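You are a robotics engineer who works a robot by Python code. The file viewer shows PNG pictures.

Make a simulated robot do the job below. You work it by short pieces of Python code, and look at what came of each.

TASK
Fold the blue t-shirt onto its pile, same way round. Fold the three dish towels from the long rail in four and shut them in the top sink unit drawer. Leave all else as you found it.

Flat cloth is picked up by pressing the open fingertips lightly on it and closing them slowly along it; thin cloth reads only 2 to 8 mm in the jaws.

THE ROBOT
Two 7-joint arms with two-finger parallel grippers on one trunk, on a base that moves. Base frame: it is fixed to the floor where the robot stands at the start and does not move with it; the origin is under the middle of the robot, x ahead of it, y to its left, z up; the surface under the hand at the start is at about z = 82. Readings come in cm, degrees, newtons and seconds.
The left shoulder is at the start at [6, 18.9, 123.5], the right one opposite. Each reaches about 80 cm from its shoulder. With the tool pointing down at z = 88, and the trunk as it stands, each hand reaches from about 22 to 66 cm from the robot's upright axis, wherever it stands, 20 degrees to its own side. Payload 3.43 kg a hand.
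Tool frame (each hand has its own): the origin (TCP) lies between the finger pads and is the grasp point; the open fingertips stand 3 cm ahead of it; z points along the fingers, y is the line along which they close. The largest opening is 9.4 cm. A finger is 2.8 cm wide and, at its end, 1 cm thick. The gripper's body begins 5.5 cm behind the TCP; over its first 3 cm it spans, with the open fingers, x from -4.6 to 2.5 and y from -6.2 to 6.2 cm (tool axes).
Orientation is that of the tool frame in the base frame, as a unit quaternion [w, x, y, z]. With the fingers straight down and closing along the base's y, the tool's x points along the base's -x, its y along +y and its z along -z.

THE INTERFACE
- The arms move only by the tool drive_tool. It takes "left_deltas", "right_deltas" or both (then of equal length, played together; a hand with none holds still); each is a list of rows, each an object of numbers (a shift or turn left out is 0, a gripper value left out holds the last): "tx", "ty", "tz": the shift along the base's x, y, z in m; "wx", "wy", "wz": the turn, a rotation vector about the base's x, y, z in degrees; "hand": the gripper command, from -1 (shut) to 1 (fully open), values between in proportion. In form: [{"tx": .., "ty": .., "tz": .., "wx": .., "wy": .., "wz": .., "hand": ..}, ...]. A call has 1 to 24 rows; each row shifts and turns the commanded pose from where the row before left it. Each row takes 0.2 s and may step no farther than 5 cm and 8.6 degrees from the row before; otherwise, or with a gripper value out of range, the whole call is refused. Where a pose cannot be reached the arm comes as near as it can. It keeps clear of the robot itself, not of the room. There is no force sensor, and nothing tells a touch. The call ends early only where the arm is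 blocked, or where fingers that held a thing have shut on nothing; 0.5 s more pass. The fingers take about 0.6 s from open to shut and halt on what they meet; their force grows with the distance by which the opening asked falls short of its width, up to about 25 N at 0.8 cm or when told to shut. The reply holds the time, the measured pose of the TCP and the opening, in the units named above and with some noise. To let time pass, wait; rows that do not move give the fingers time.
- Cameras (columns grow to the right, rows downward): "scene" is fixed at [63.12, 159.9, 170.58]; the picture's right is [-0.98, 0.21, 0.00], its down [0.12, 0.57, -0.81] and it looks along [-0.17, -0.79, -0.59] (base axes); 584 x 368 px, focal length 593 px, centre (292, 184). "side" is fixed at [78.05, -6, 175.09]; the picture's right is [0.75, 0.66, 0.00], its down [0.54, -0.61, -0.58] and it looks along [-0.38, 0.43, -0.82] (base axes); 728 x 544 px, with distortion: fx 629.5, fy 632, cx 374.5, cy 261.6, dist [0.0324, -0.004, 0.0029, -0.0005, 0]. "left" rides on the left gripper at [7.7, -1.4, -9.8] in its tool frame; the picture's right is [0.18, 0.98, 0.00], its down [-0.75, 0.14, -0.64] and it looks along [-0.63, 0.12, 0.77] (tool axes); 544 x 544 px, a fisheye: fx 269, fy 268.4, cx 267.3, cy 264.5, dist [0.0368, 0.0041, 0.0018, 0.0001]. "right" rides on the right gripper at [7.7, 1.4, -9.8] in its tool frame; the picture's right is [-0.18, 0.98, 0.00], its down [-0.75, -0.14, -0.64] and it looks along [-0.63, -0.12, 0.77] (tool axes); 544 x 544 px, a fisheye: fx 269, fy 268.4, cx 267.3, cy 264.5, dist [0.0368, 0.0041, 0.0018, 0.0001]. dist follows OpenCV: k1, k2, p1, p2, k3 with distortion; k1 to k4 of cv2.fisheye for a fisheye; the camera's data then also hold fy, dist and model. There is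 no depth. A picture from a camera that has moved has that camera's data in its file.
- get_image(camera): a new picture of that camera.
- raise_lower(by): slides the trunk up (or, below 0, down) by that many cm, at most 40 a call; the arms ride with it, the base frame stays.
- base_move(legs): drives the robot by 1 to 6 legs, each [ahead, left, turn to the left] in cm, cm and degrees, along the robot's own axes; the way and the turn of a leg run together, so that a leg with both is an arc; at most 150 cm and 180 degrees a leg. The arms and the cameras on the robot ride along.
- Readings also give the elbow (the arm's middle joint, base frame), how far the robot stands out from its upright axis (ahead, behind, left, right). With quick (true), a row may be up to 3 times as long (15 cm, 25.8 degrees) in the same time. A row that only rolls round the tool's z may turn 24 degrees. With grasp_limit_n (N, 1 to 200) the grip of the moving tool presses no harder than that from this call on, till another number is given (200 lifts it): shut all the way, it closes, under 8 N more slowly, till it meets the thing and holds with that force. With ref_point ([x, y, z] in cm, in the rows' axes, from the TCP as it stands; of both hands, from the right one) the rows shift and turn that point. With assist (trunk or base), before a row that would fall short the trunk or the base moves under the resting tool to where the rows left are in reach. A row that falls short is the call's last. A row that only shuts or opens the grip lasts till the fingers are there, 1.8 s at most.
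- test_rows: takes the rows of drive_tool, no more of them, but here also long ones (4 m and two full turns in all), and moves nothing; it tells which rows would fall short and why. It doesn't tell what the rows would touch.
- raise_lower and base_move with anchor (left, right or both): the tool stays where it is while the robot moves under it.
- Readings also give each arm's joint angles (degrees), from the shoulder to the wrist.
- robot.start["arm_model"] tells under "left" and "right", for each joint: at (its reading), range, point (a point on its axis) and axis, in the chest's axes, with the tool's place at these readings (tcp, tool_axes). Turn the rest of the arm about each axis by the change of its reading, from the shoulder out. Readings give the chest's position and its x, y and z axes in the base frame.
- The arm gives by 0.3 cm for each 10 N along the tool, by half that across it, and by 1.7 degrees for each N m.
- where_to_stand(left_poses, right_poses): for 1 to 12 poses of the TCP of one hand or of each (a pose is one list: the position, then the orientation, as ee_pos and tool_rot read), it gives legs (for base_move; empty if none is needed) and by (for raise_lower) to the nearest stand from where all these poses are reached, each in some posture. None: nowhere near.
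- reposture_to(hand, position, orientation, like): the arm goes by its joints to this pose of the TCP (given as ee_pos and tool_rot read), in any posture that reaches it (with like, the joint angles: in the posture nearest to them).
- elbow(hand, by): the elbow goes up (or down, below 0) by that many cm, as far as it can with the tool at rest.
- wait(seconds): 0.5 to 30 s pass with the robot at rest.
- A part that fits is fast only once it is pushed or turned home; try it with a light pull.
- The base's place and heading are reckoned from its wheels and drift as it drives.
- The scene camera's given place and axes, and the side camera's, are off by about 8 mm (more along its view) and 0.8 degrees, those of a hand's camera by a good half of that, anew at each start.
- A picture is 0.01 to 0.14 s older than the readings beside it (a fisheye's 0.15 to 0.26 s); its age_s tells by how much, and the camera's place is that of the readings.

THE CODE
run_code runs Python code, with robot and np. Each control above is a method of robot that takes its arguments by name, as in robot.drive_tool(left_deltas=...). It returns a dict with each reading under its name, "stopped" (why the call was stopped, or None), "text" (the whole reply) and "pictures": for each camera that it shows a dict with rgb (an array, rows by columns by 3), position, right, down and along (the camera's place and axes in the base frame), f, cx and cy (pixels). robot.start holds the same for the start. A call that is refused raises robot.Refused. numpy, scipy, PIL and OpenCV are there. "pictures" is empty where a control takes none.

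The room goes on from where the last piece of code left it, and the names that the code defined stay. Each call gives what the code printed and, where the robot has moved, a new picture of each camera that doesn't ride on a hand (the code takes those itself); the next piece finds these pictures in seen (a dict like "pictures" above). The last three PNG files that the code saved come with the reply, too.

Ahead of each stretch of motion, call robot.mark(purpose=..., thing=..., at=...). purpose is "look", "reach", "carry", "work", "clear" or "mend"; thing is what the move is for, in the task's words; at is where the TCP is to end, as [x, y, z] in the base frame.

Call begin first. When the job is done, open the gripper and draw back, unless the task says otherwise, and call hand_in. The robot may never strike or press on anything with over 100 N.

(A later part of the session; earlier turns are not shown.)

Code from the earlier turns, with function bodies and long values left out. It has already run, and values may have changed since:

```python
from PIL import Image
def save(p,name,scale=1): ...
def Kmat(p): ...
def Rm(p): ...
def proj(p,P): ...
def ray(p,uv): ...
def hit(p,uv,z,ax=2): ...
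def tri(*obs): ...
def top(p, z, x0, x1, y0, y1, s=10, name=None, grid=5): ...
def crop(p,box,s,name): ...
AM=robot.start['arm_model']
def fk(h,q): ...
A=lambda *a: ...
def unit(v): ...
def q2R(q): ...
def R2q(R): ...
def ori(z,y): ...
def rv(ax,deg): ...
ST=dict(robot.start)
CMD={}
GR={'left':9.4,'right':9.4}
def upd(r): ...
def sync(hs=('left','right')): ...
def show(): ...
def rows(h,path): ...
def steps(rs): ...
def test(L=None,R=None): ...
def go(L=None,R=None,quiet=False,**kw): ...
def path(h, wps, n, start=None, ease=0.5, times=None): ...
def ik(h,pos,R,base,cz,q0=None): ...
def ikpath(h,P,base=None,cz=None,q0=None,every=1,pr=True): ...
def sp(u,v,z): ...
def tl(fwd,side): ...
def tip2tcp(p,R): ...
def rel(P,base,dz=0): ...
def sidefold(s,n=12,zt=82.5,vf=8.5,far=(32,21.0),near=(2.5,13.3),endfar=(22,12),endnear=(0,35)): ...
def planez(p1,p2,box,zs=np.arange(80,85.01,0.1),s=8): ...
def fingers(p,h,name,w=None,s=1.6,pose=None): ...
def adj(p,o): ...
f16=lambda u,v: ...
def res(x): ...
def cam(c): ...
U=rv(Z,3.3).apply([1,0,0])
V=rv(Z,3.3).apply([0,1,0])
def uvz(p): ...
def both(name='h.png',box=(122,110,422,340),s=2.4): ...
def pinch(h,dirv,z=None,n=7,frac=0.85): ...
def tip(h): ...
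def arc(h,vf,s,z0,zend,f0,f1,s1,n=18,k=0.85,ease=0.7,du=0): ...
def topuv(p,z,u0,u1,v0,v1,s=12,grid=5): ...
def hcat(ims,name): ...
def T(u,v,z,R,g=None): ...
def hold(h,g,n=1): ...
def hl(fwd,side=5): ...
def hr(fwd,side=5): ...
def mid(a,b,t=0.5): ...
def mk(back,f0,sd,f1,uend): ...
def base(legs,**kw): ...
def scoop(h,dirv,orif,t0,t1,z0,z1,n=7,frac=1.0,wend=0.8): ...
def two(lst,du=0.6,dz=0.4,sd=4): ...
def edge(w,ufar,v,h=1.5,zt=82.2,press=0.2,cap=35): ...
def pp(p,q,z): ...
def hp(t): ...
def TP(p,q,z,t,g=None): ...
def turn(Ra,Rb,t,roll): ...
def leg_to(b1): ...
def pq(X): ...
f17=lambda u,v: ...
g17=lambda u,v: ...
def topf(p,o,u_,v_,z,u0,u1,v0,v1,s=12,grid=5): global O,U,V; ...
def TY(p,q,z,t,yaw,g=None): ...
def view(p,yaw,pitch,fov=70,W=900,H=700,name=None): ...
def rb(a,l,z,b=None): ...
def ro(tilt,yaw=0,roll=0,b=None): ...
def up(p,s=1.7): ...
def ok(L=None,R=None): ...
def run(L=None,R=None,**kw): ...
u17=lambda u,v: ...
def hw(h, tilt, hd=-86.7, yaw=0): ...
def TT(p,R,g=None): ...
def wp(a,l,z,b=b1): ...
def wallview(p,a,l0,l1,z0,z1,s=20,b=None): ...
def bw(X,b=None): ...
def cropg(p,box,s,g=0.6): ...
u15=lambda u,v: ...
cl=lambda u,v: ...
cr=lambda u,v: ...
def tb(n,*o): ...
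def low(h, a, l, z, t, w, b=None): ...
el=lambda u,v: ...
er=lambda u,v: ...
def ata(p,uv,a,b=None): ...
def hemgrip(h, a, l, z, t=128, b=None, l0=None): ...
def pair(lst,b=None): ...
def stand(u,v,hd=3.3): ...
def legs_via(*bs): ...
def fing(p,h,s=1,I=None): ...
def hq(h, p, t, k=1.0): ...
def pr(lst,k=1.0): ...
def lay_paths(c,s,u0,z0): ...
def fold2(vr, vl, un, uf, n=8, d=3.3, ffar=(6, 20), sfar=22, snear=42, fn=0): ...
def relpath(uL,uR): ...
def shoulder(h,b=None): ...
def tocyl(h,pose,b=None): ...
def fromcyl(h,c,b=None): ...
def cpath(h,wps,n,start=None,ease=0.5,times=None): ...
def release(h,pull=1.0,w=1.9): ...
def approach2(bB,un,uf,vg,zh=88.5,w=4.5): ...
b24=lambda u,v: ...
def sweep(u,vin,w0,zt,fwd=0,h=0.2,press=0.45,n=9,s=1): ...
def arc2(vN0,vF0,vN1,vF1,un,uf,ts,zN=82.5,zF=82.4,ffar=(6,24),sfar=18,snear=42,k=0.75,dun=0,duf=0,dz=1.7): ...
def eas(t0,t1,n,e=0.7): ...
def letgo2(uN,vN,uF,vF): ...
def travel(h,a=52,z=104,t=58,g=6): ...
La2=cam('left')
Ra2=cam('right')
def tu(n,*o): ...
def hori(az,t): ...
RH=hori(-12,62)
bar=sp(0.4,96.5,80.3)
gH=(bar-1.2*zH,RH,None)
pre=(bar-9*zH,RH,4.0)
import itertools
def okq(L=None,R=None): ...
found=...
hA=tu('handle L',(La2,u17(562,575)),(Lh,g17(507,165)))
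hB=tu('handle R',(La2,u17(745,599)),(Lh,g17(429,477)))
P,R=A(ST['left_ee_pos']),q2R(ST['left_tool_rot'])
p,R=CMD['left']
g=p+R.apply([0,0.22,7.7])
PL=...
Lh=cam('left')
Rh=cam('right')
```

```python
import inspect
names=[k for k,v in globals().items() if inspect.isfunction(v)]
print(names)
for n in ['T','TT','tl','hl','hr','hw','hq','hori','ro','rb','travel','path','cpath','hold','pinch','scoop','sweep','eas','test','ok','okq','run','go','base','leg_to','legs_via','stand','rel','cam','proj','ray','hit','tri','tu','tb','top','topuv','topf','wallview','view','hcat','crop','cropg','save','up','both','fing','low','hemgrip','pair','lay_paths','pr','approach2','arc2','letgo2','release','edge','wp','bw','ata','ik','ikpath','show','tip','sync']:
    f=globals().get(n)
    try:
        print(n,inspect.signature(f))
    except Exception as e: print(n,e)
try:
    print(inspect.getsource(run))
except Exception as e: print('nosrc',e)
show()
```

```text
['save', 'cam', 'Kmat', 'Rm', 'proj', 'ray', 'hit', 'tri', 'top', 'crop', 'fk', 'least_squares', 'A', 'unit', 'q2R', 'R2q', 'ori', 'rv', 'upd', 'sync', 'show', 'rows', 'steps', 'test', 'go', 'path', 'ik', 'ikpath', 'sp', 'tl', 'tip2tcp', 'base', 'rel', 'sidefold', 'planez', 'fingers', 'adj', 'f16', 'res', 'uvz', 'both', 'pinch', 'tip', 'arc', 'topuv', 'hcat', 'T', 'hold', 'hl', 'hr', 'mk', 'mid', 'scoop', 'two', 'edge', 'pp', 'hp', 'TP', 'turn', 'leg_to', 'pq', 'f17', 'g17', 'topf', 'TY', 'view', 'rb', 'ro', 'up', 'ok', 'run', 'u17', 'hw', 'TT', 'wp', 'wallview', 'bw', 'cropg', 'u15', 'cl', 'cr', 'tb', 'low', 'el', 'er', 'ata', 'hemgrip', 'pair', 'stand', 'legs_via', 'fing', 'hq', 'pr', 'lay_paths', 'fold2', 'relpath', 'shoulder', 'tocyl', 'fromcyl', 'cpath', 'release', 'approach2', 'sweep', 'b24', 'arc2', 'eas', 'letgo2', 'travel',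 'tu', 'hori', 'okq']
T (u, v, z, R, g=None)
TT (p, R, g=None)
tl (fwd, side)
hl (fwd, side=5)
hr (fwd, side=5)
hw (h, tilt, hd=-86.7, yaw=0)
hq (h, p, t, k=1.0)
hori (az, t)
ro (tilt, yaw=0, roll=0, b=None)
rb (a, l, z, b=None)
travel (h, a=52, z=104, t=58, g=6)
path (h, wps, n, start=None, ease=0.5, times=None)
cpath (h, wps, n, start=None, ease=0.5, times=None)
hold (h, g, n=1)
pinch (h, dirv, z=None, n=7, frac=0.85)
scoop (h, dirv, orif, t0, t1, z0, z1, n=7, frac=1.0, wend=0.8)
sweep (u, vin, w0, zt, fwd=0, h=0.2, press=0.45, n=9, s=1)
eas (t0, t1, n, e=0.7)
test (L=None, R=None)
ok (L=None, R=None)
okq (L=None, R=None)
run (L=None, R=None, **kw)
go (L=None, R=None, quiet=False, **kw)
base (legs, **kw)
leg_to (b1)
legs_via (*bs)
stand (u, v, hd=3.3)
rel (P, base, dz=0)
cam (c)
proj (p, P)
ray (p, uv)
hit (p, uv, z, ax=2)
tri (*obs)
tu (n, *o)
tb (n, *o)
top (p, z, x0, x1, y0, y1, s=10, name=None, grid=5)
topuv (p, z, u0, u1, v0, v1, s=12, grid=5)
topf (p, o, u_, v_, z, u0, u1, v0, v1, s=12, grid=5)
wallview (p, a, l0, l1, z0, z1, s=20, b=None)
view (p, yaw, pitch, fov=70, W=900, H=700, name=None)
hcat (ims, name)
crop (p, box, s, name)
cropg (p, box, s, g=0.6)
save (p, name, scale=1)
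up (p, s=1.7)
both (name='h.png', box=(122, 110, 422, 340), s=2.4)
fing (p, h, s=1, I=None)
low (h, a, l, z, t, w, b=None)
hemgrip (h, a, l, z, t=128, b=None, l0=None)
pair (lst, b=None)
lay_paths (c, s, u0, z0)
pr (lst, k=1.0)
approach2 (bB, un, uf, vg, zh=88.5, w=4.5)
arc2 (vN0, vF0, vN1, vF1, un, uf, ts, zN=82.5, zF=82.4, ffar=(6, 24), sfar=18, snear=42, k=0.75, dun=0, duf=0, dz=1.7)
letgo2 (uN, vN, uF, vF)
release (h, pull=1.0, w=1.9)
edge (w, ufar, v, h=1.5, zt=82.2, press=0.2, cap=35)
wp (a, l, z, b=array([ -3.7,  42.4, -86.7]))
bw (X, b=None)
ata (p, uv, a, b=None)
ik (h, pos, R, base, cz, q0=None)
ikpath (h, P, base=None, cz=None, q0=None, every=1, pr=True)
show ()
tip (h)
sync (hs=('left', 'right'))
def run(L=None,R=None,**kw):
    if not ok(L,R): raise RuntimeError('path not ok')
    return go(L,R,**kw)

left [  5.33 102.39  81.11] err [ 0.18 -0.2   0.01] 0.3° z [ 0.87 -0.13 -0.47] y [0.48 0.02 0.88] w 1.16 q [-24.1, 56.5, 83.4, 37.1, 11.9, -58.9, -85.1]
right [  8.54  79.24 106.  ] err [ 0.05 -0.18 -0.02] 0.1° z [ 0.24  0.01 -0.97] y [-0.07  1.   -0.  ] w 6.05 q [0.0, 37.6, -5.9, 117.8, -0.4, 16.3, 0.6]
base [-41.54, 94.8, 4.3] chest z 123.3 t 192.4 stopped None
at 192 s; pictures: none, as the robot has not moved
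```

```python
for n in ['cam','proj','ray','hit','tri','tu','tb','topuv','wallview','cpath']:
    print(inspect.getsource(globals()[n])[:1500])
pS=cam('scene'); pD=cam('side'); pl_=cam('left'); pr_=cam('right')
save(pS,'s.png',2); save(pD,'d.png',1.5); hcat([up(pl_,1.5),up(pr_,1.5)],'h.png')
```

```text
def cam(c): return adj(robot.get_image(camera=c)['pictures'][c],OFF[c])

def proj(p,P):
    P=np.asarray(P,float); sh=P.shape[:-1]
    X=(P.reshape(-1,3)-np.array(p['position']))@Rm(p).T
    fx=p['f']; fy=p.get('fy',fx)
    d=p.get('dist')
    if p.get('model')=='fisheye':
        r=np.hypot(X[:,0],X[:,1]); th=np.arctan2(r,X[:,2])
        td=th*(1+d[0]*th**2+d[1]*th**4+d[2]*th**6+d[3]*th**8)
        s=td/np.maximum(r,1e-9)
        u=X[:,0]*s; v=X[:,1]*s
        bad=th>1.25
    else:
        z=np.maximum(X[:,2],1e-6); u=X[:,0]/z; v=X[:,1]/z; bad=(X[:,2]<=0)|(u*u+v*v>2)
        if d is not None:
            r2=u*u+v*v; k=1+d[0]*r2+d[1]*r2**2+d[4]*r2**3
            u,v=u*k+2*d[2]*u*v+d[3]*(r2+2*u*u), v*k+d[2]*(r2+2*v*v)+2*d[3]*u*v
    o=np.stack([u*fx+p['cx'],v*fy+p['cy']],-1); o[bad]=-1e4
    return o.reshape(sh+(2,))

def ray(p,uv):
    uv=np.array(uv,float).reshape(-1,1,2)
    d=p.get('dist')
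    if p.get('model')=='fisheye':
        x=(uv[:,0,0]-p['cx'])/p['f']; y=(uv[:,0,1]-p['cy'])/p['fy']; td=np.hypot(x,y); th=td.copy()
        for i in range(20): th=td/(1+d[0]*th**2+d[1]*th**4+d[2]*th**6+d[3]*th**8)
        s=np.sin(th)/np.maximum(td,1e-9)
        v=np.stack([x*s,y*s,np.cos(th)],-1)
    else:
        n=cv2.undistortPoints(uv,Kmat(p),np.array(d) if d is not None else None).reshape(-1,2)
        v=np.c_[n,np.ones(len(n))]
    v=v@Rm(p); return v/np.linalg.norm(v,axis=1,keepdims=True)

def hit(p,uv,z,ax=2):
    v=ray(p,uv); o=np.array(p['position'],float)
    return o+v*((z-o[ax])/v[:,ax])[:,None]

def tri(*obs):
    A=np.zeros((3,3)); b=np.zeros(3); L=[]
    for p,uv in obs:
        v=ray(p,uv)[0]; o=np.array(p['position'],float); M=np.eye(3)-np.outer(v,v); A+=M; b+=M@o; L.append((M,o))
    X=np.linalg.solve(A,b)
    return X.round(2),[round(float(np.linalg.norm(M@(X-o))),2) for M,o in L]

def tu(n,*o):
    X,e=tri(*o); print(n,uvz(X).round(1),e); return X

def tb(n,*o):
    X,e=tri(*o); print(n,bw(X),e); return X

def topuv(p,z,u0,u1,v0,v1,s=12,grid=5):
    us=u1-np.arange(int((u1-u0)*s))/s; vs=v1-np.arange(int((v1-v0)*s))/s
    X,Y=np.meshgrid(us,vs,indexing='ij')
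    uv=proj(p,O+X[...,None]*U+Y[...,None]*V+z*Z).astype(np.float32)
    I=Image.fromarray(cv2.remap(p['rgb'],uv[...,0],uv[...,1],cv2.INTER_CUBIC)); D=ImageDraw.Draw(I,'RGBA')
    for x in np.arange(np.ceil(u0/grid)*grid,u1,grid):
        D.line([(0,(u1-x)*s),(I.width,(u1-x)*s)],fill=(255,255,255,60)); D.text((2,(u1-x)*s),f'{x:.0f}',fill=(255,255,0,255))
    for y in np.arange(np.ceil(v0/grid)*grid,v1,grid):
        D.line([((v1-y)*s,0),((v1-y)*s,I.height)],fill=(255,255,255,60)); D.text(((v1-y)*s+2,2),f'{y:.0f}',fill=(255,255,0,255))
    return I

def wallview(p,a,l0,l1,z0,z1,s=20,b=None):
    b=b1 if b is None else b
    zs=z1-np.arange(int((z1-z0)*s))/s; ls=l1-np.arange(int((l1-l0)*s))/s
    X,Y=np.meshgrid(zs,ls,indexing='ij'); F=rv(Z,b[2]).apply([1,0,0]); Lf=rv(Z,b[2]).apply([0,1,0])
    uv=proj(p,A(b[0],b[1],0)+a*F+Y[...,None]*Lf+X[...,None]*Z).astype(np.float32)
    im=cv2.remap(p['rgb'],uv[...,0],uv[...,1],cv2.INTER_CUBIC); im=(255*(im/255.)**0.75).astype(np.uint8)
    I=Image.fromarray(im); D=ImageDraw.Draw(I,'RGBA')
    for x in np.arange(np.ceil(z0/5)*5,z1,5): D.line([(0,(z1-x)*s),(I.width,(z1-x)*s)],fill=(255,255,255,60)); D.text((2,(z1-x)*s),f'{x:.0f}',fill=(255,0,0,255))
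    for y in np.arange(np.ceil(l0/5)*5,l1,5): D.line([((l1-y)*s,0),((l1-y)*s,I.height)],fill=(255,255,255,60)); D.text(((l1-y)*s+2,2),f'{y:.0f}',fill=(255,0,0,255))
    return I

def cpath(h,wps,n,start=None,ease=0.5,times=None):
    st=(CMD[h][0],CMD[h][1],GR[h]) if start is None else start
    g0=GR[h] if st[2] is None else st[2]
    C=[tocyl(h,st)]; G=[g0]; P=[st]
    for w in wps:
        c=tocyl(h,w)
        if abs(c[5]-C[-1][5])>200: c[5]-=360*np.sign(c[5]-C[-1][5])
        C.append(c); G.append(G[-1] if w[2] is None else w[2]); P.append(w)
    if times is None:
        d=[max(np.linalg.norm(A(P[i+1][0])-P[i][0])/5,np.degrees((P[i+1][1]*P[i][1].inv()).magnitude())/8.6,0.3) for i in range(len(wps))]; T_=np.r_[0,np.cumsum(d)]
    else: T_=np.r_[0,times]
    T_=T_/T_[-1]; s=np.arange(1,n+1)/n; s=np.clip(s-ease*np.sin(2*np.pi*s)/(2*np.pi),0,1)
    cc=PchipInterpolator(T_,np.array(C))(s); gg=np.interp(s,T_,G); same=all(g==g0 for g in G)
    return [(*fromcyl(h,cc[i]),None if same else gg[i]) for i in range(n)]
at 192 s; pictures: s.png, d.png, h.png
```

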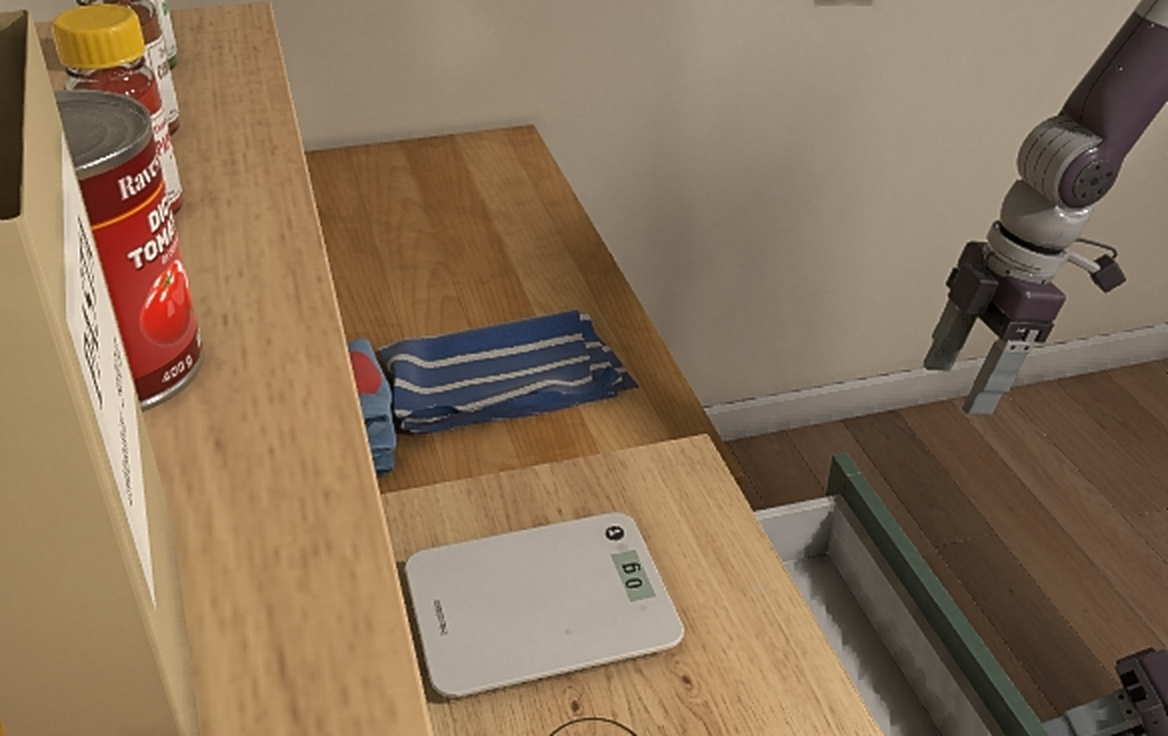

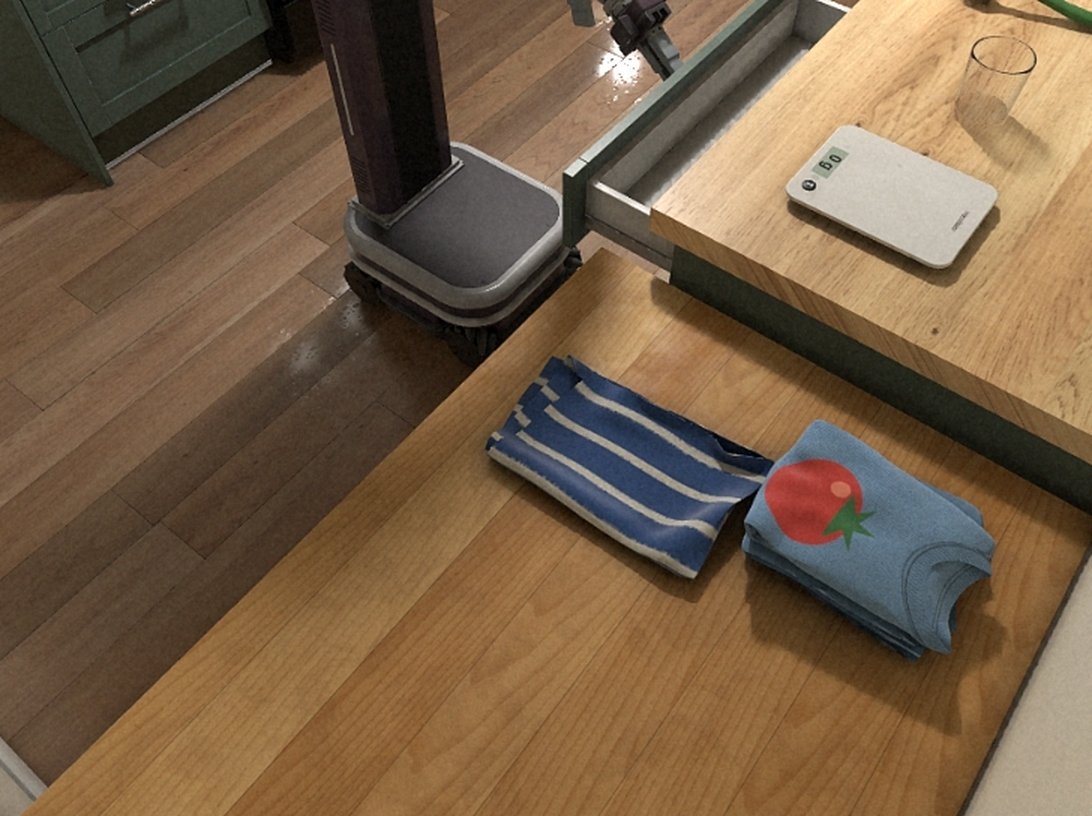

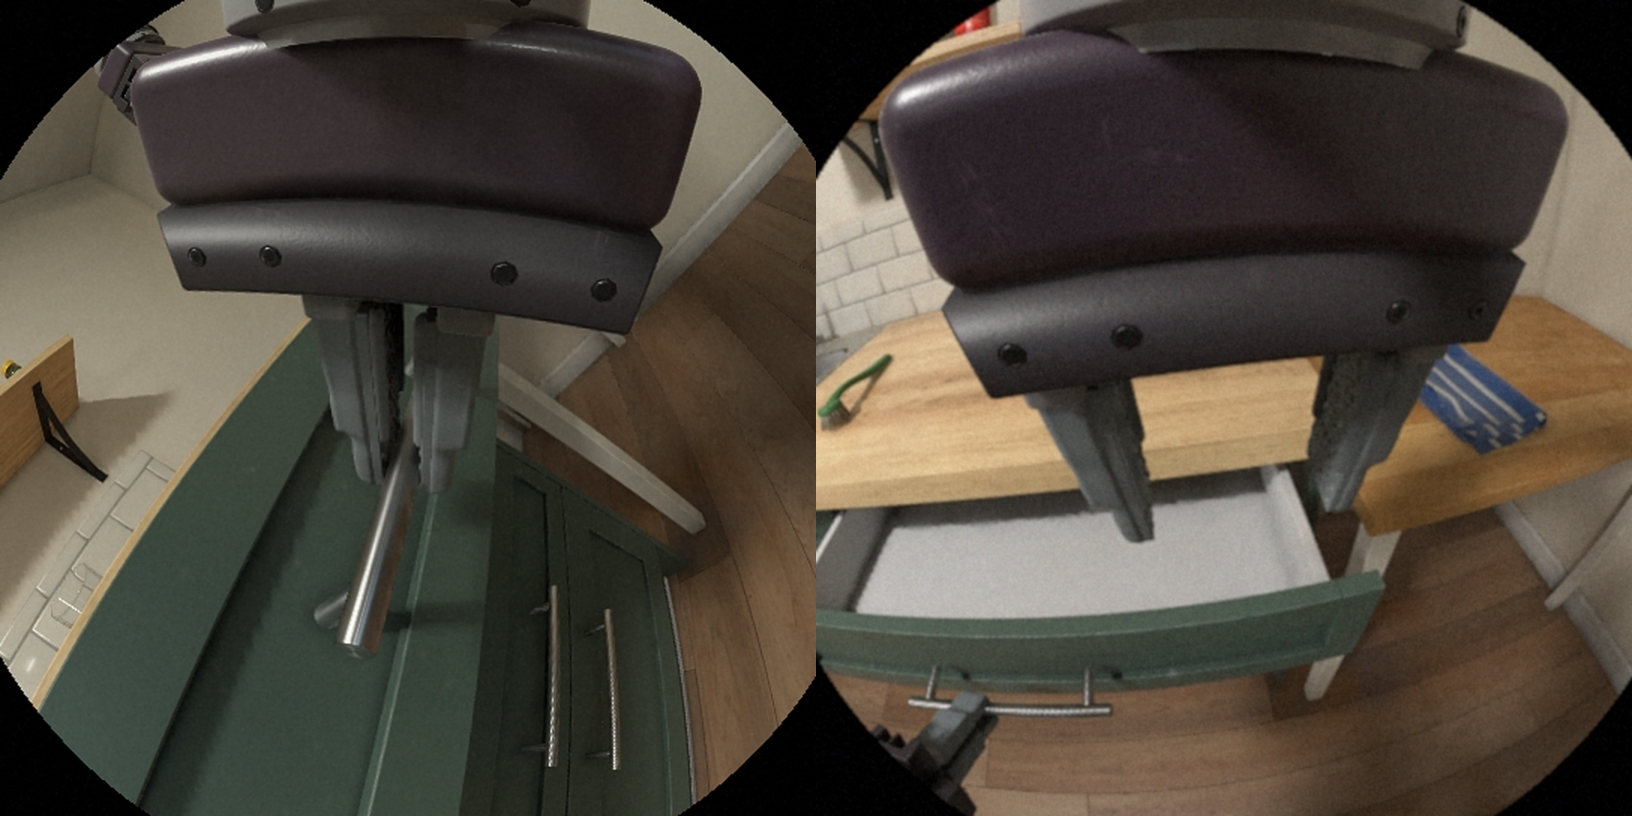

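```python
a=cropg(pS,(360,210,470,310),7,0.7); b=cropg(pD,(360,90,470,190),7,0.7)
hcat([a,b],'a.png')
c=cropg(pD,(490,0,590,70),7,0.7); d=Image.fromarray(pr_['rgb'][::-1,::-1].copy()).crop((0,290,400,470)).resize((1600,720),Image.LANCZOS)
c.save('b.png'); d.save('c.png')
```

```text
at 192 s; pictures: a.png, b.png, c.png
```

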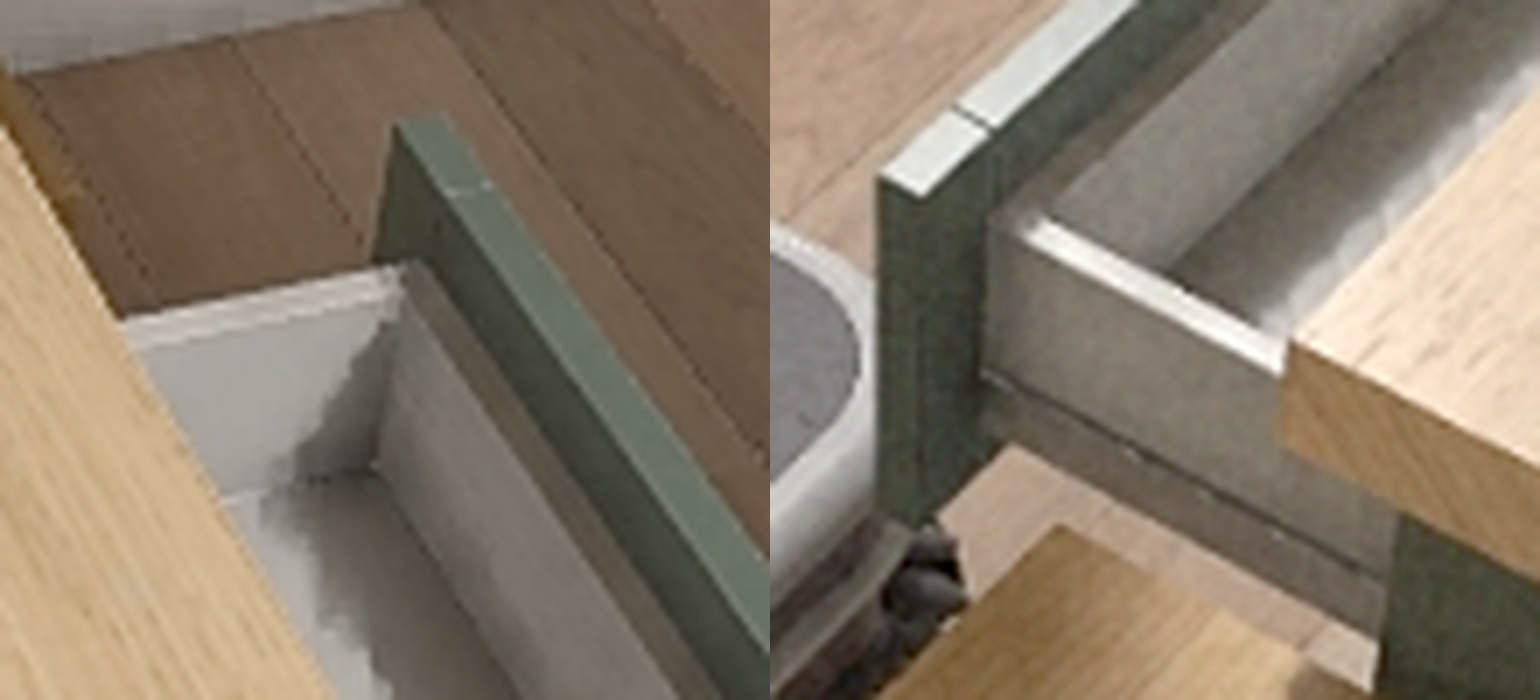

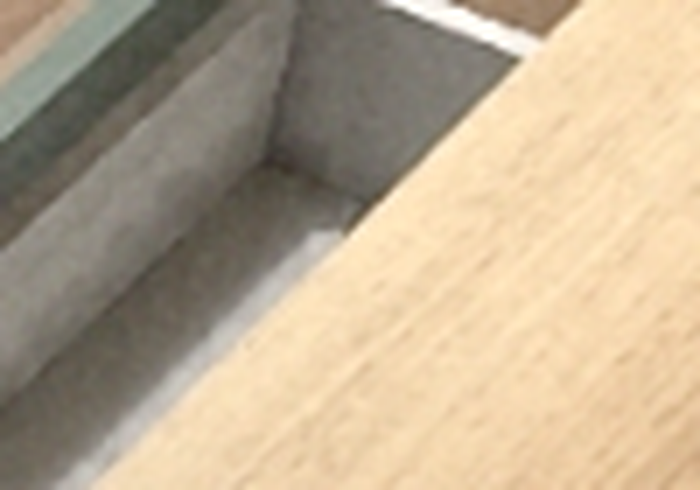

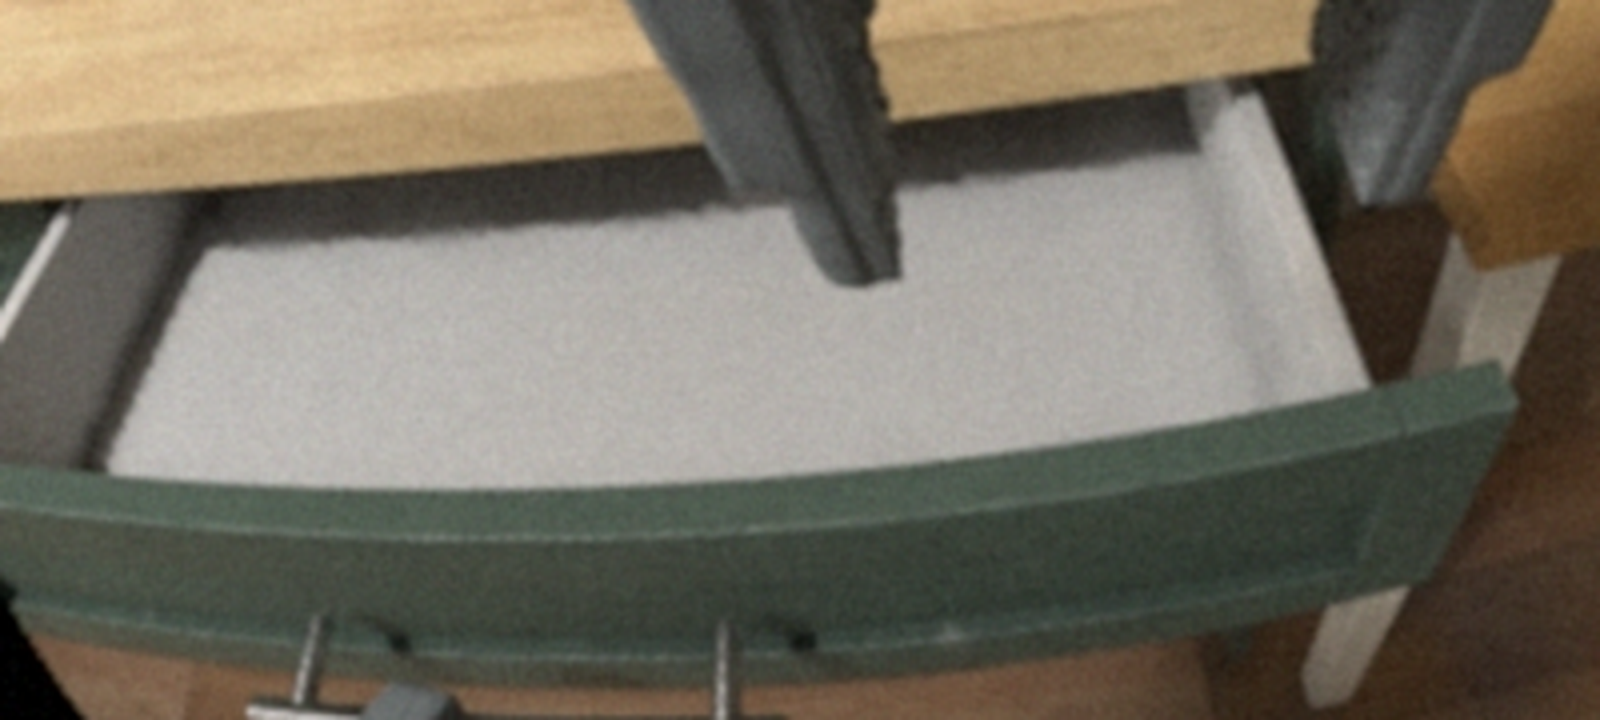

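```python
S=lambda x,y:(360+(x+.5)/7-.5,210+(y+.5)/7-.5)
D=lambda x,y:(360+(x-770+.5)/7-.5,90+(y+.5)/7-.5)
D2=lambda x,y:(490+(x+.5)/7-.5,(y+.5)/7-.5)
Rr=lambda x,y:(543-((x+.5)/4-.5),543-(290+(y+.5)/4-.5))
tu('front top right outer',(pS,S(443,115)),(pD,D(878,177)),(pr_,Rr(1515,402)))
tu('front top right inner',(pS,S(396,125)),(pD,D(920,197)),(pr_,Rr(1497,361)))
X=tu('box inner top corner',(pS,S(402,290)),(pD,D(1055,212)))
def hu(p,uv,val,ax):
    o=uvz(A(p['position'])); d=ray(p,uv)[0]; d=A(d@U,d@V,d[2]); return (o+d*(val-o[ax])/d[ax]).round(1)
x=uvz(X)
print('floor corner R',hu(pS,S(377,466),x[0],0),hu(pS,S(377,466),x[1],1))
print('floor corner L',hu(pD,D2(270,158),x[0],0), 'top L',hu(pD,D2(450,30),x[2],2))
for z in (74.5,75,76): print(z,hu(pr_,Rr(85,465),z,2),hu(pr_,Rr(195,197),z,2),hu(pr_,Rr(1275,395),z,2),hu(pr_,Rr(1190,95),z,2))
print('walls top',hu(pr_,Rr(5,335),x[2],2),hu(pr_,Rr(75,208),x[2],2),hu(pr_,Rr(1368,385),x[2],2),hu(pr_,Rr(1257,95),x[2],2))
print('worktop lower edge',hu(pr_,Rr(600,155),1.2,0), 'upper',hu(pr_,Rr(600,72),1.2,0))
```

```text
front top right outer [-14.5  62.6  86.5] [0.41, 0.65, 0.75]
front top right inner [-13.   62.6  86.4] [0.39, 0.67, 0.81]
box inner top corner [-11.1  67.6  83.7] [0.38, 0.38]
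floor corner R [-11.1  68.4  77.2] [-11.6  67.6  76.3]
floor corner L [-11.1 126.4  74.6] top L [ -4.5 123.9  83.7]
74.5 [ -5.6 124.1  74.5] [ 13.2 125.4  74.5] [-6.1 65.7 74.5] [12.2 65.1 74.5]
75 [ -5.9 123.5  75. ] [ 12.7 124.8  75. ] [-6.3 65.8 75. ] [11.7 65.3 75. ]
76 [ -6.5 122.2  76. ] [ 11.6 123.5  76. ] [-6.9 66.  76. ] [10.6 65.5 76. ]
walls top [ -4.4 122.   83.7] [  3.5 122.1  83.7] [-11.5  64.9  83.7] [ 2.2 64.8 83.7]
worktop lower edge [ 1.2 90.3 86.2] upper [ 1.2 88.9 90.2]
at 192 s; pictures: none, as the robot has not moved
```

```python
print(AM['left']['range'],AM['right']['range'])
print(g,CMD['left'][0],GR)
for d in (36,38,40,42):
    P=path('left',[(g-U*d,RH,None)],12)
    print(d,ok(P)); ikpath('left',P,every=20)
```

```text
[[-129.0, 129.0], [-18.0, 155.0], [-26.0, 95.0], [2.0, 147.0], [-164.0, 164.0], [-115.0, 55.0], [-172.0, 172.0]] [[-129.0, 129.0], [-18.0, 155.0], [-26.0, 95.0], [2.0, 147.0], [-164.0, 164.0], [-115.0, 55.0], [-172.0, 172.0]]
[ 25.11 103.74  81.1 ] [  5.15 102.59  81.1 ] {'left': 0, 'right': np.float64(6.0)}
36 True
l 0 [  4.5 102.6  81.1] q [-25.  57.  84.  37.  12. -60. -85.] e 0.00 elb [-18. 107. 118.] wr [-13. 105.  91.]
l 11 [-10.8 101.7  81.1] q [-53.  54.  94.  51.  36. -77. -72.] e 0.00 elb [-25. 100. 117.] wr [-29. 104.  91.]
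NOT OK [[2.2 0. ]] left hand would fall short: row 11, 12 (row 11: the arm would meet the robot's body; short by 1.0 cm and 0.0 degrees; another posture of the arm reaches the last pose; with assist the robot looks for a place from which the rows are in reach)
38 False
l 0 [  4.4 102.5  81.1] q [-25.  57.  84.  37.  12. -60. -85.] e 0.00 elb [-18. 107. 118.] wr [-14. 105.  91.]
l 11 [-12.8 101.6  81.1] q [-61.  55.  94.  53.  42. -77. -68.] e 0.00 elb [-27.  99. 117.] wr [-31. 104.  91.]
NOT OK [[2.5 0. ]] left hand would fall short: row 9, 10, 11, 12 (row 9: the arm would meet the robot's body; short by 0.9 cm and 0.0 degrees; another posture of the arm reaches the last pose; with assist the robot looks for a place from which the rows are in reach)
40 False
l 0 [  4.3 102.5  81.1] q [-25.  57.  84.  37.  12. -60. -85.] e 0.00 elb [-18. 107. 118.] wr [-14. 105.  91.]
l 11 [-14.8 101.4  81.1] q [-70.  55.  94.  54.  50. -76. -64.] e 0.00 elb [-30.  97. 117.] wr [-33. 104.  91.]
NOT OK [[2.7 0. ]] left hand would fall short: row 9, 10, 11, 12 (row 9: the arm would meet the robot's body; short by 2.1 cm and 0.0 degrees; another posture of the arm reaches the last pose; with assist the robot looks for a place from which the rows are in reach)
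42 False
l 0 [  4.2 102.5  81.1] q [-25.  57.  84.  37.  12. -60. -85.] e 0.00 elb [-18. 107. 118.] wr [-14. 105.  91.]
l 11 [-16.8 101.3  81.1] q [-81.  56.  94.  54.  59. -73. -61.] e 0.00 elb [-33.  96. 117.] wr [-35. 104.  91.]
at 192 s; pictures: scene, side
```

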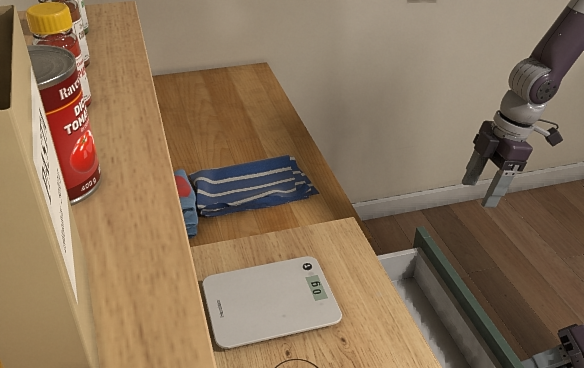

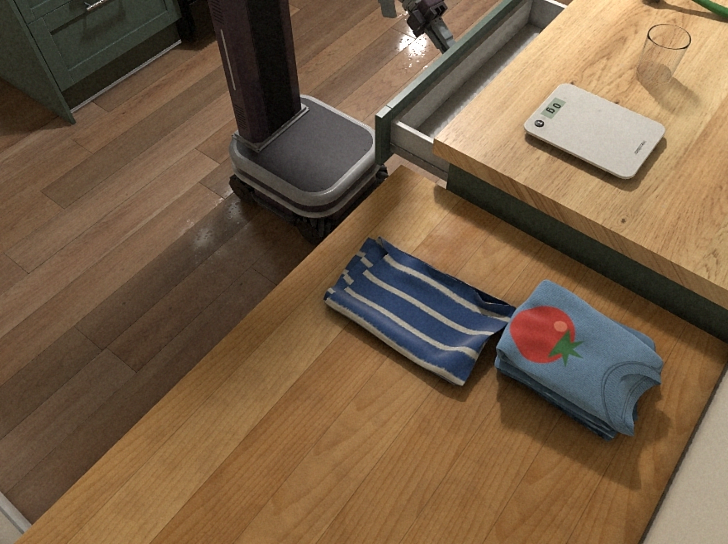

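```python
robot.mark(purpose='work',thing='top sink unit drawer',at=list(map(float,g-U*35)))
base([[-8.0,0.14,0.0]])
d0=(g-CMD['left'][0])@U; print('out',d0)
P=path('left',[(g-U*35,RH,0)],7,ease=0.7)
run(P,grasp_limit_n=15)
print('out',(g-A(ST['left_ee_pos']))@U)
pS2=cam('scene'); pD2=cam('side'); pl2=cam('left'); pr2=cam('right'); hcat([up(pl2,1.5),up(pr2,1.5)],'h.png')
```

```text
left [ -2.49 101.99  81.12] err [0. 0. 0.] 0.0° z [ 0.87 -0.13 -0.47] y [0.48 0.02 0.88] w 1.16 q [-24.1, 56.6, 83.1, 36.9, 11.8, -58.6, -85.2]
right [  0.56  78.89 106.  ] err [0. 0. 0.] 0.0° z [ 0.24  0.02 -0.97] y [-0.07  1.   -0.  ] w 6.05 q [0.0, 37.6, -5.9, 117.8, -0.4, 16.3, 0.6]
base [-49.87, 94.56, 3.8] chest z 123.27 t 193.9 stopped None
out 27.65979620273841
left [ -9.65 101.58  81.07] err [ 0.18 -0.15 -0.03] 0.2° z [ 0.87 -0.13 -0.47] y [0.48 0.03 0.88] w 1.19 q [-32.5, 56.3, 84.3, 49.0, 18.6, -71.2, -80.9]
right [  0.62  78.81 105.95] err [ 0.06 -0.08 -0.05] 0.1° z [ 0.24  0.02 -0.97] y [-0.07  1.   -0.  ] w 6.05 q [0.0, 38.0, -5.5, 117.7, -0.4, 15.6, 0.6]
base [-49.9, 94.55, 3.8] chest z 123.68 t 195.7 stopped None
out 34.83152486074827
at 196 s; pictures: scene, side, h.png
```

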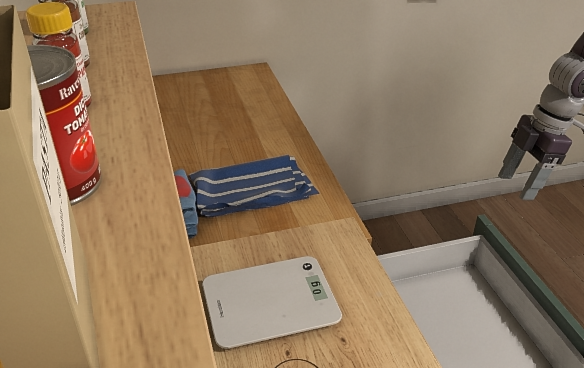

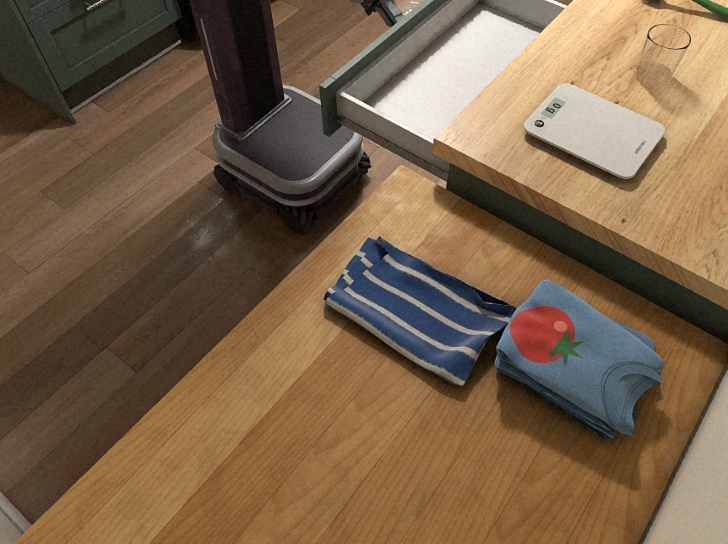

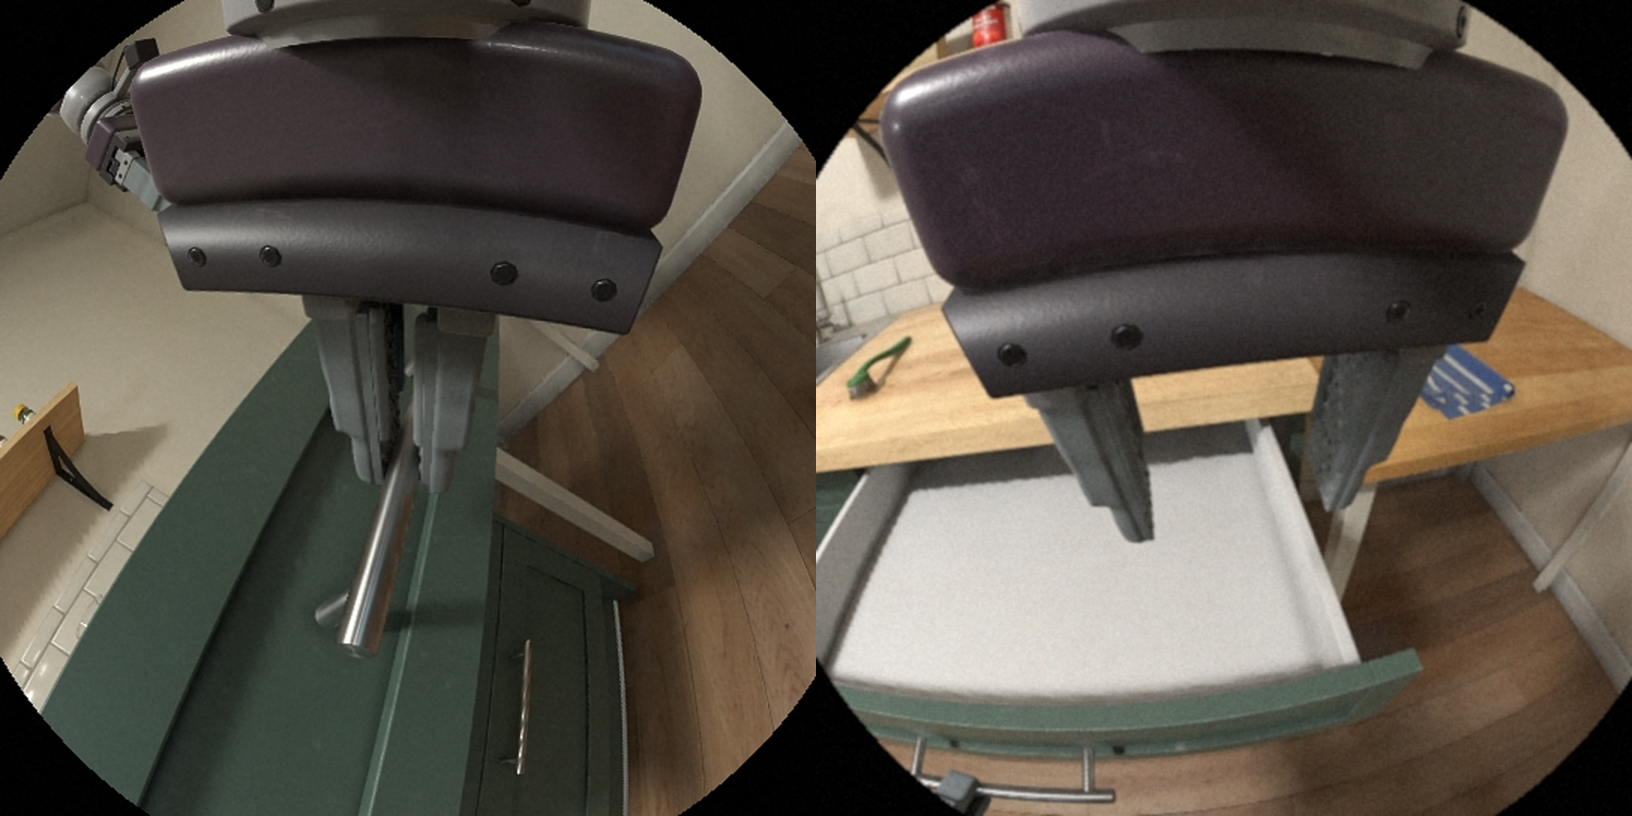

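```python
robot.mark(purpose='work',thing='top sink unit drawer',at=list(map(float,g-U*40.5)))
P=path('left',[(g-U*40.5,RH,0)],8,ease=0.5)
run(P)
print('out',(g-A(ST['left_ee_pos']))@U)
pS2=cam('scene'); pD2=cam('side'); pl2=cam('left'); pr2=cam('right'); hcat([up(pl2,1.5),up(pr2,1.5)],'h.png')
```

```text
left [-15.12 101.23  81.02] err [ 0.2  -0.18 -0.08] 0.2° z [ 0.87 -0.13 -0.47] y [0.48 0.03 0.88] w 1.19 q [-43.5, 58.6, 82.1, 59.0, 27.5, -79.2, -74.1]
right [  0.63  78.78 105.94] err [ 0.07 -0.11 -0.06] 0.1° z [ 0.24  0.02 -0.97] y [-0.07  1.   -0.  ] w 6.05 q [0.0, 37.9, -5.6, 117.7, -0.4, 15.8, 0.6]
base [-49.9, 94.56, 3.8] chest z 123.57 t 197.7 stopped None
out 40.31260200706285
at 198 s; pictures: scene, side, h.png
```

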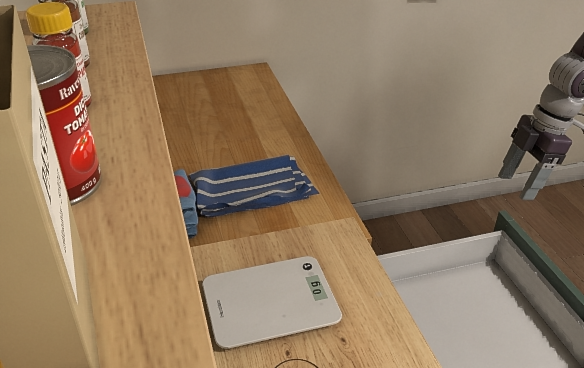

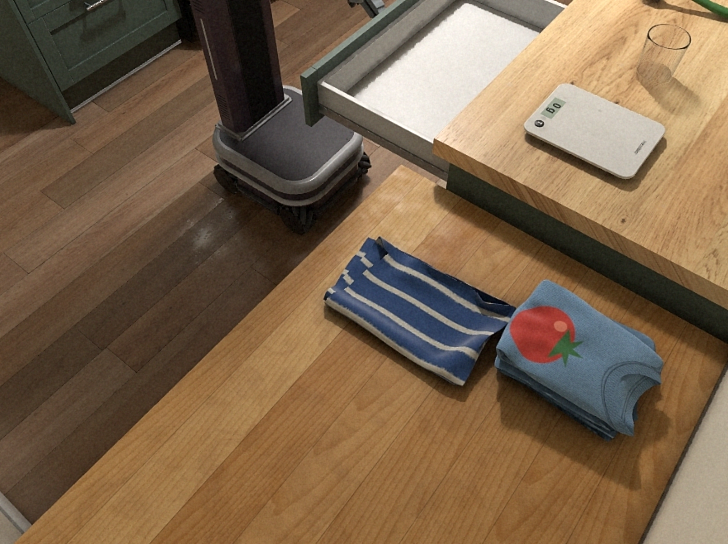

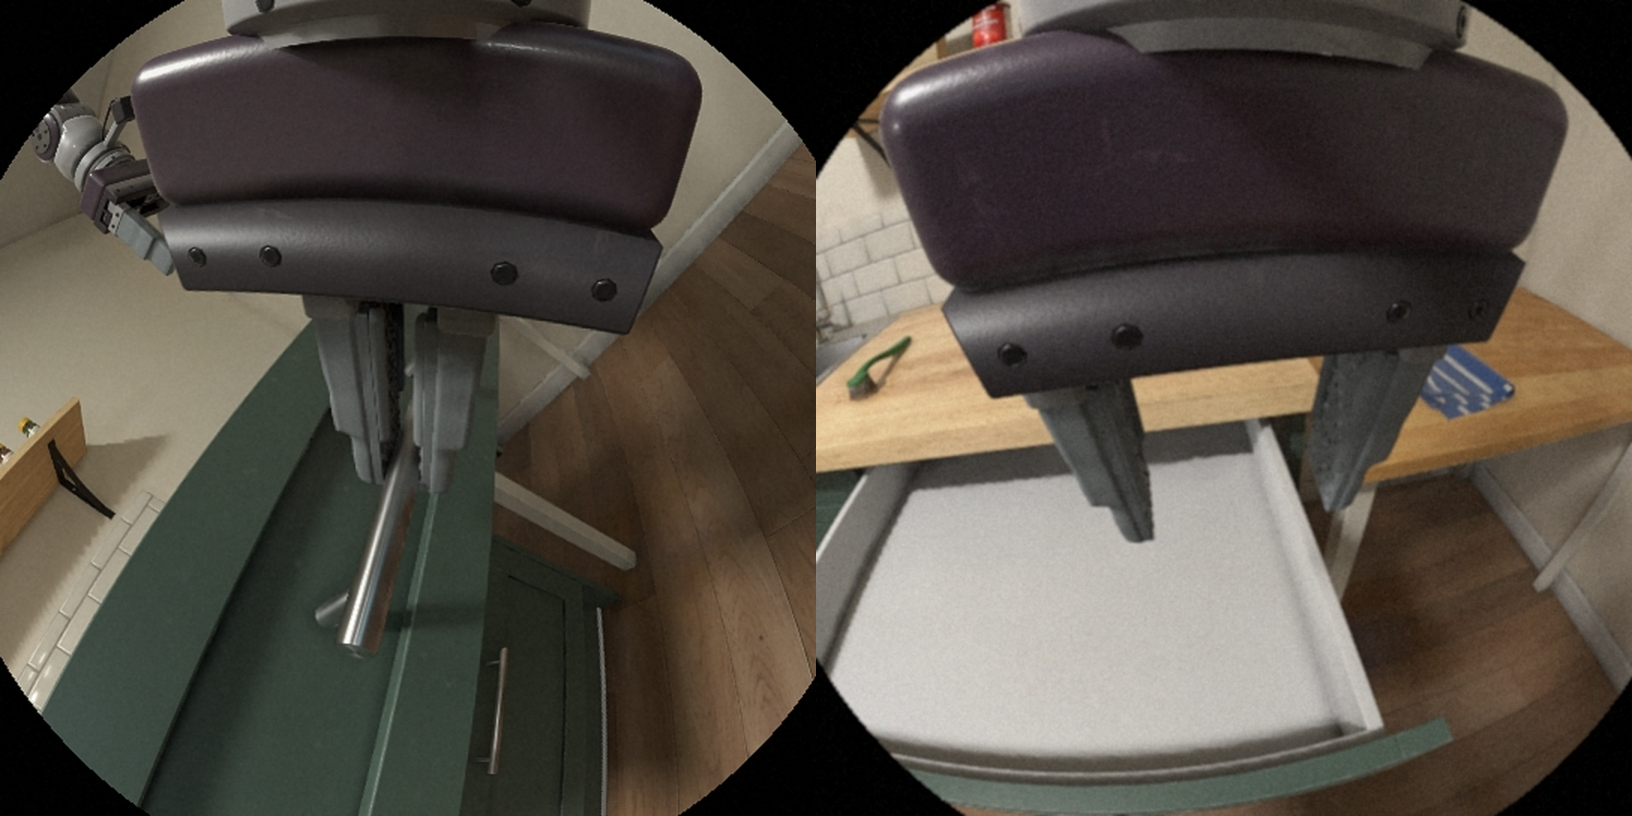

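```python
hcat([topuv(pr2,83.7,-40,10,58,130,s=10),topuv(pD2,83.7,-40,10,58,130,s=10)],'a.png')
hcat([topuv(pD2,84,-3,40,15,50,s=20),topuv(pS2,84,-3,40,15,50,s=20)],'b.png')
hcat([cropg(pD2,(310,225,530,400),4,0.6),cropg(pS2,(180,145,330,225),5,0.6)],'c.png')
print({k:v for k,v in ST.items() if 'stand' in k or 'out' in k})
```

```text
{'stands out': [52.0, 26.0, 28.0, 26.0], "left joints allow a turn about the tool's z of": [100.0, -20.0], "right joints allow a turn about the tool's z of": [170.0, -170.0], 'right hand out of reach, approached as far as the arm can': 'row 13 (row 13: joint 2 at its end (1 is at the shoulder); short by 0.8 cm and 7.0 degrees)'}
at 198 s; pictures: a.png, b.png, c.png
```

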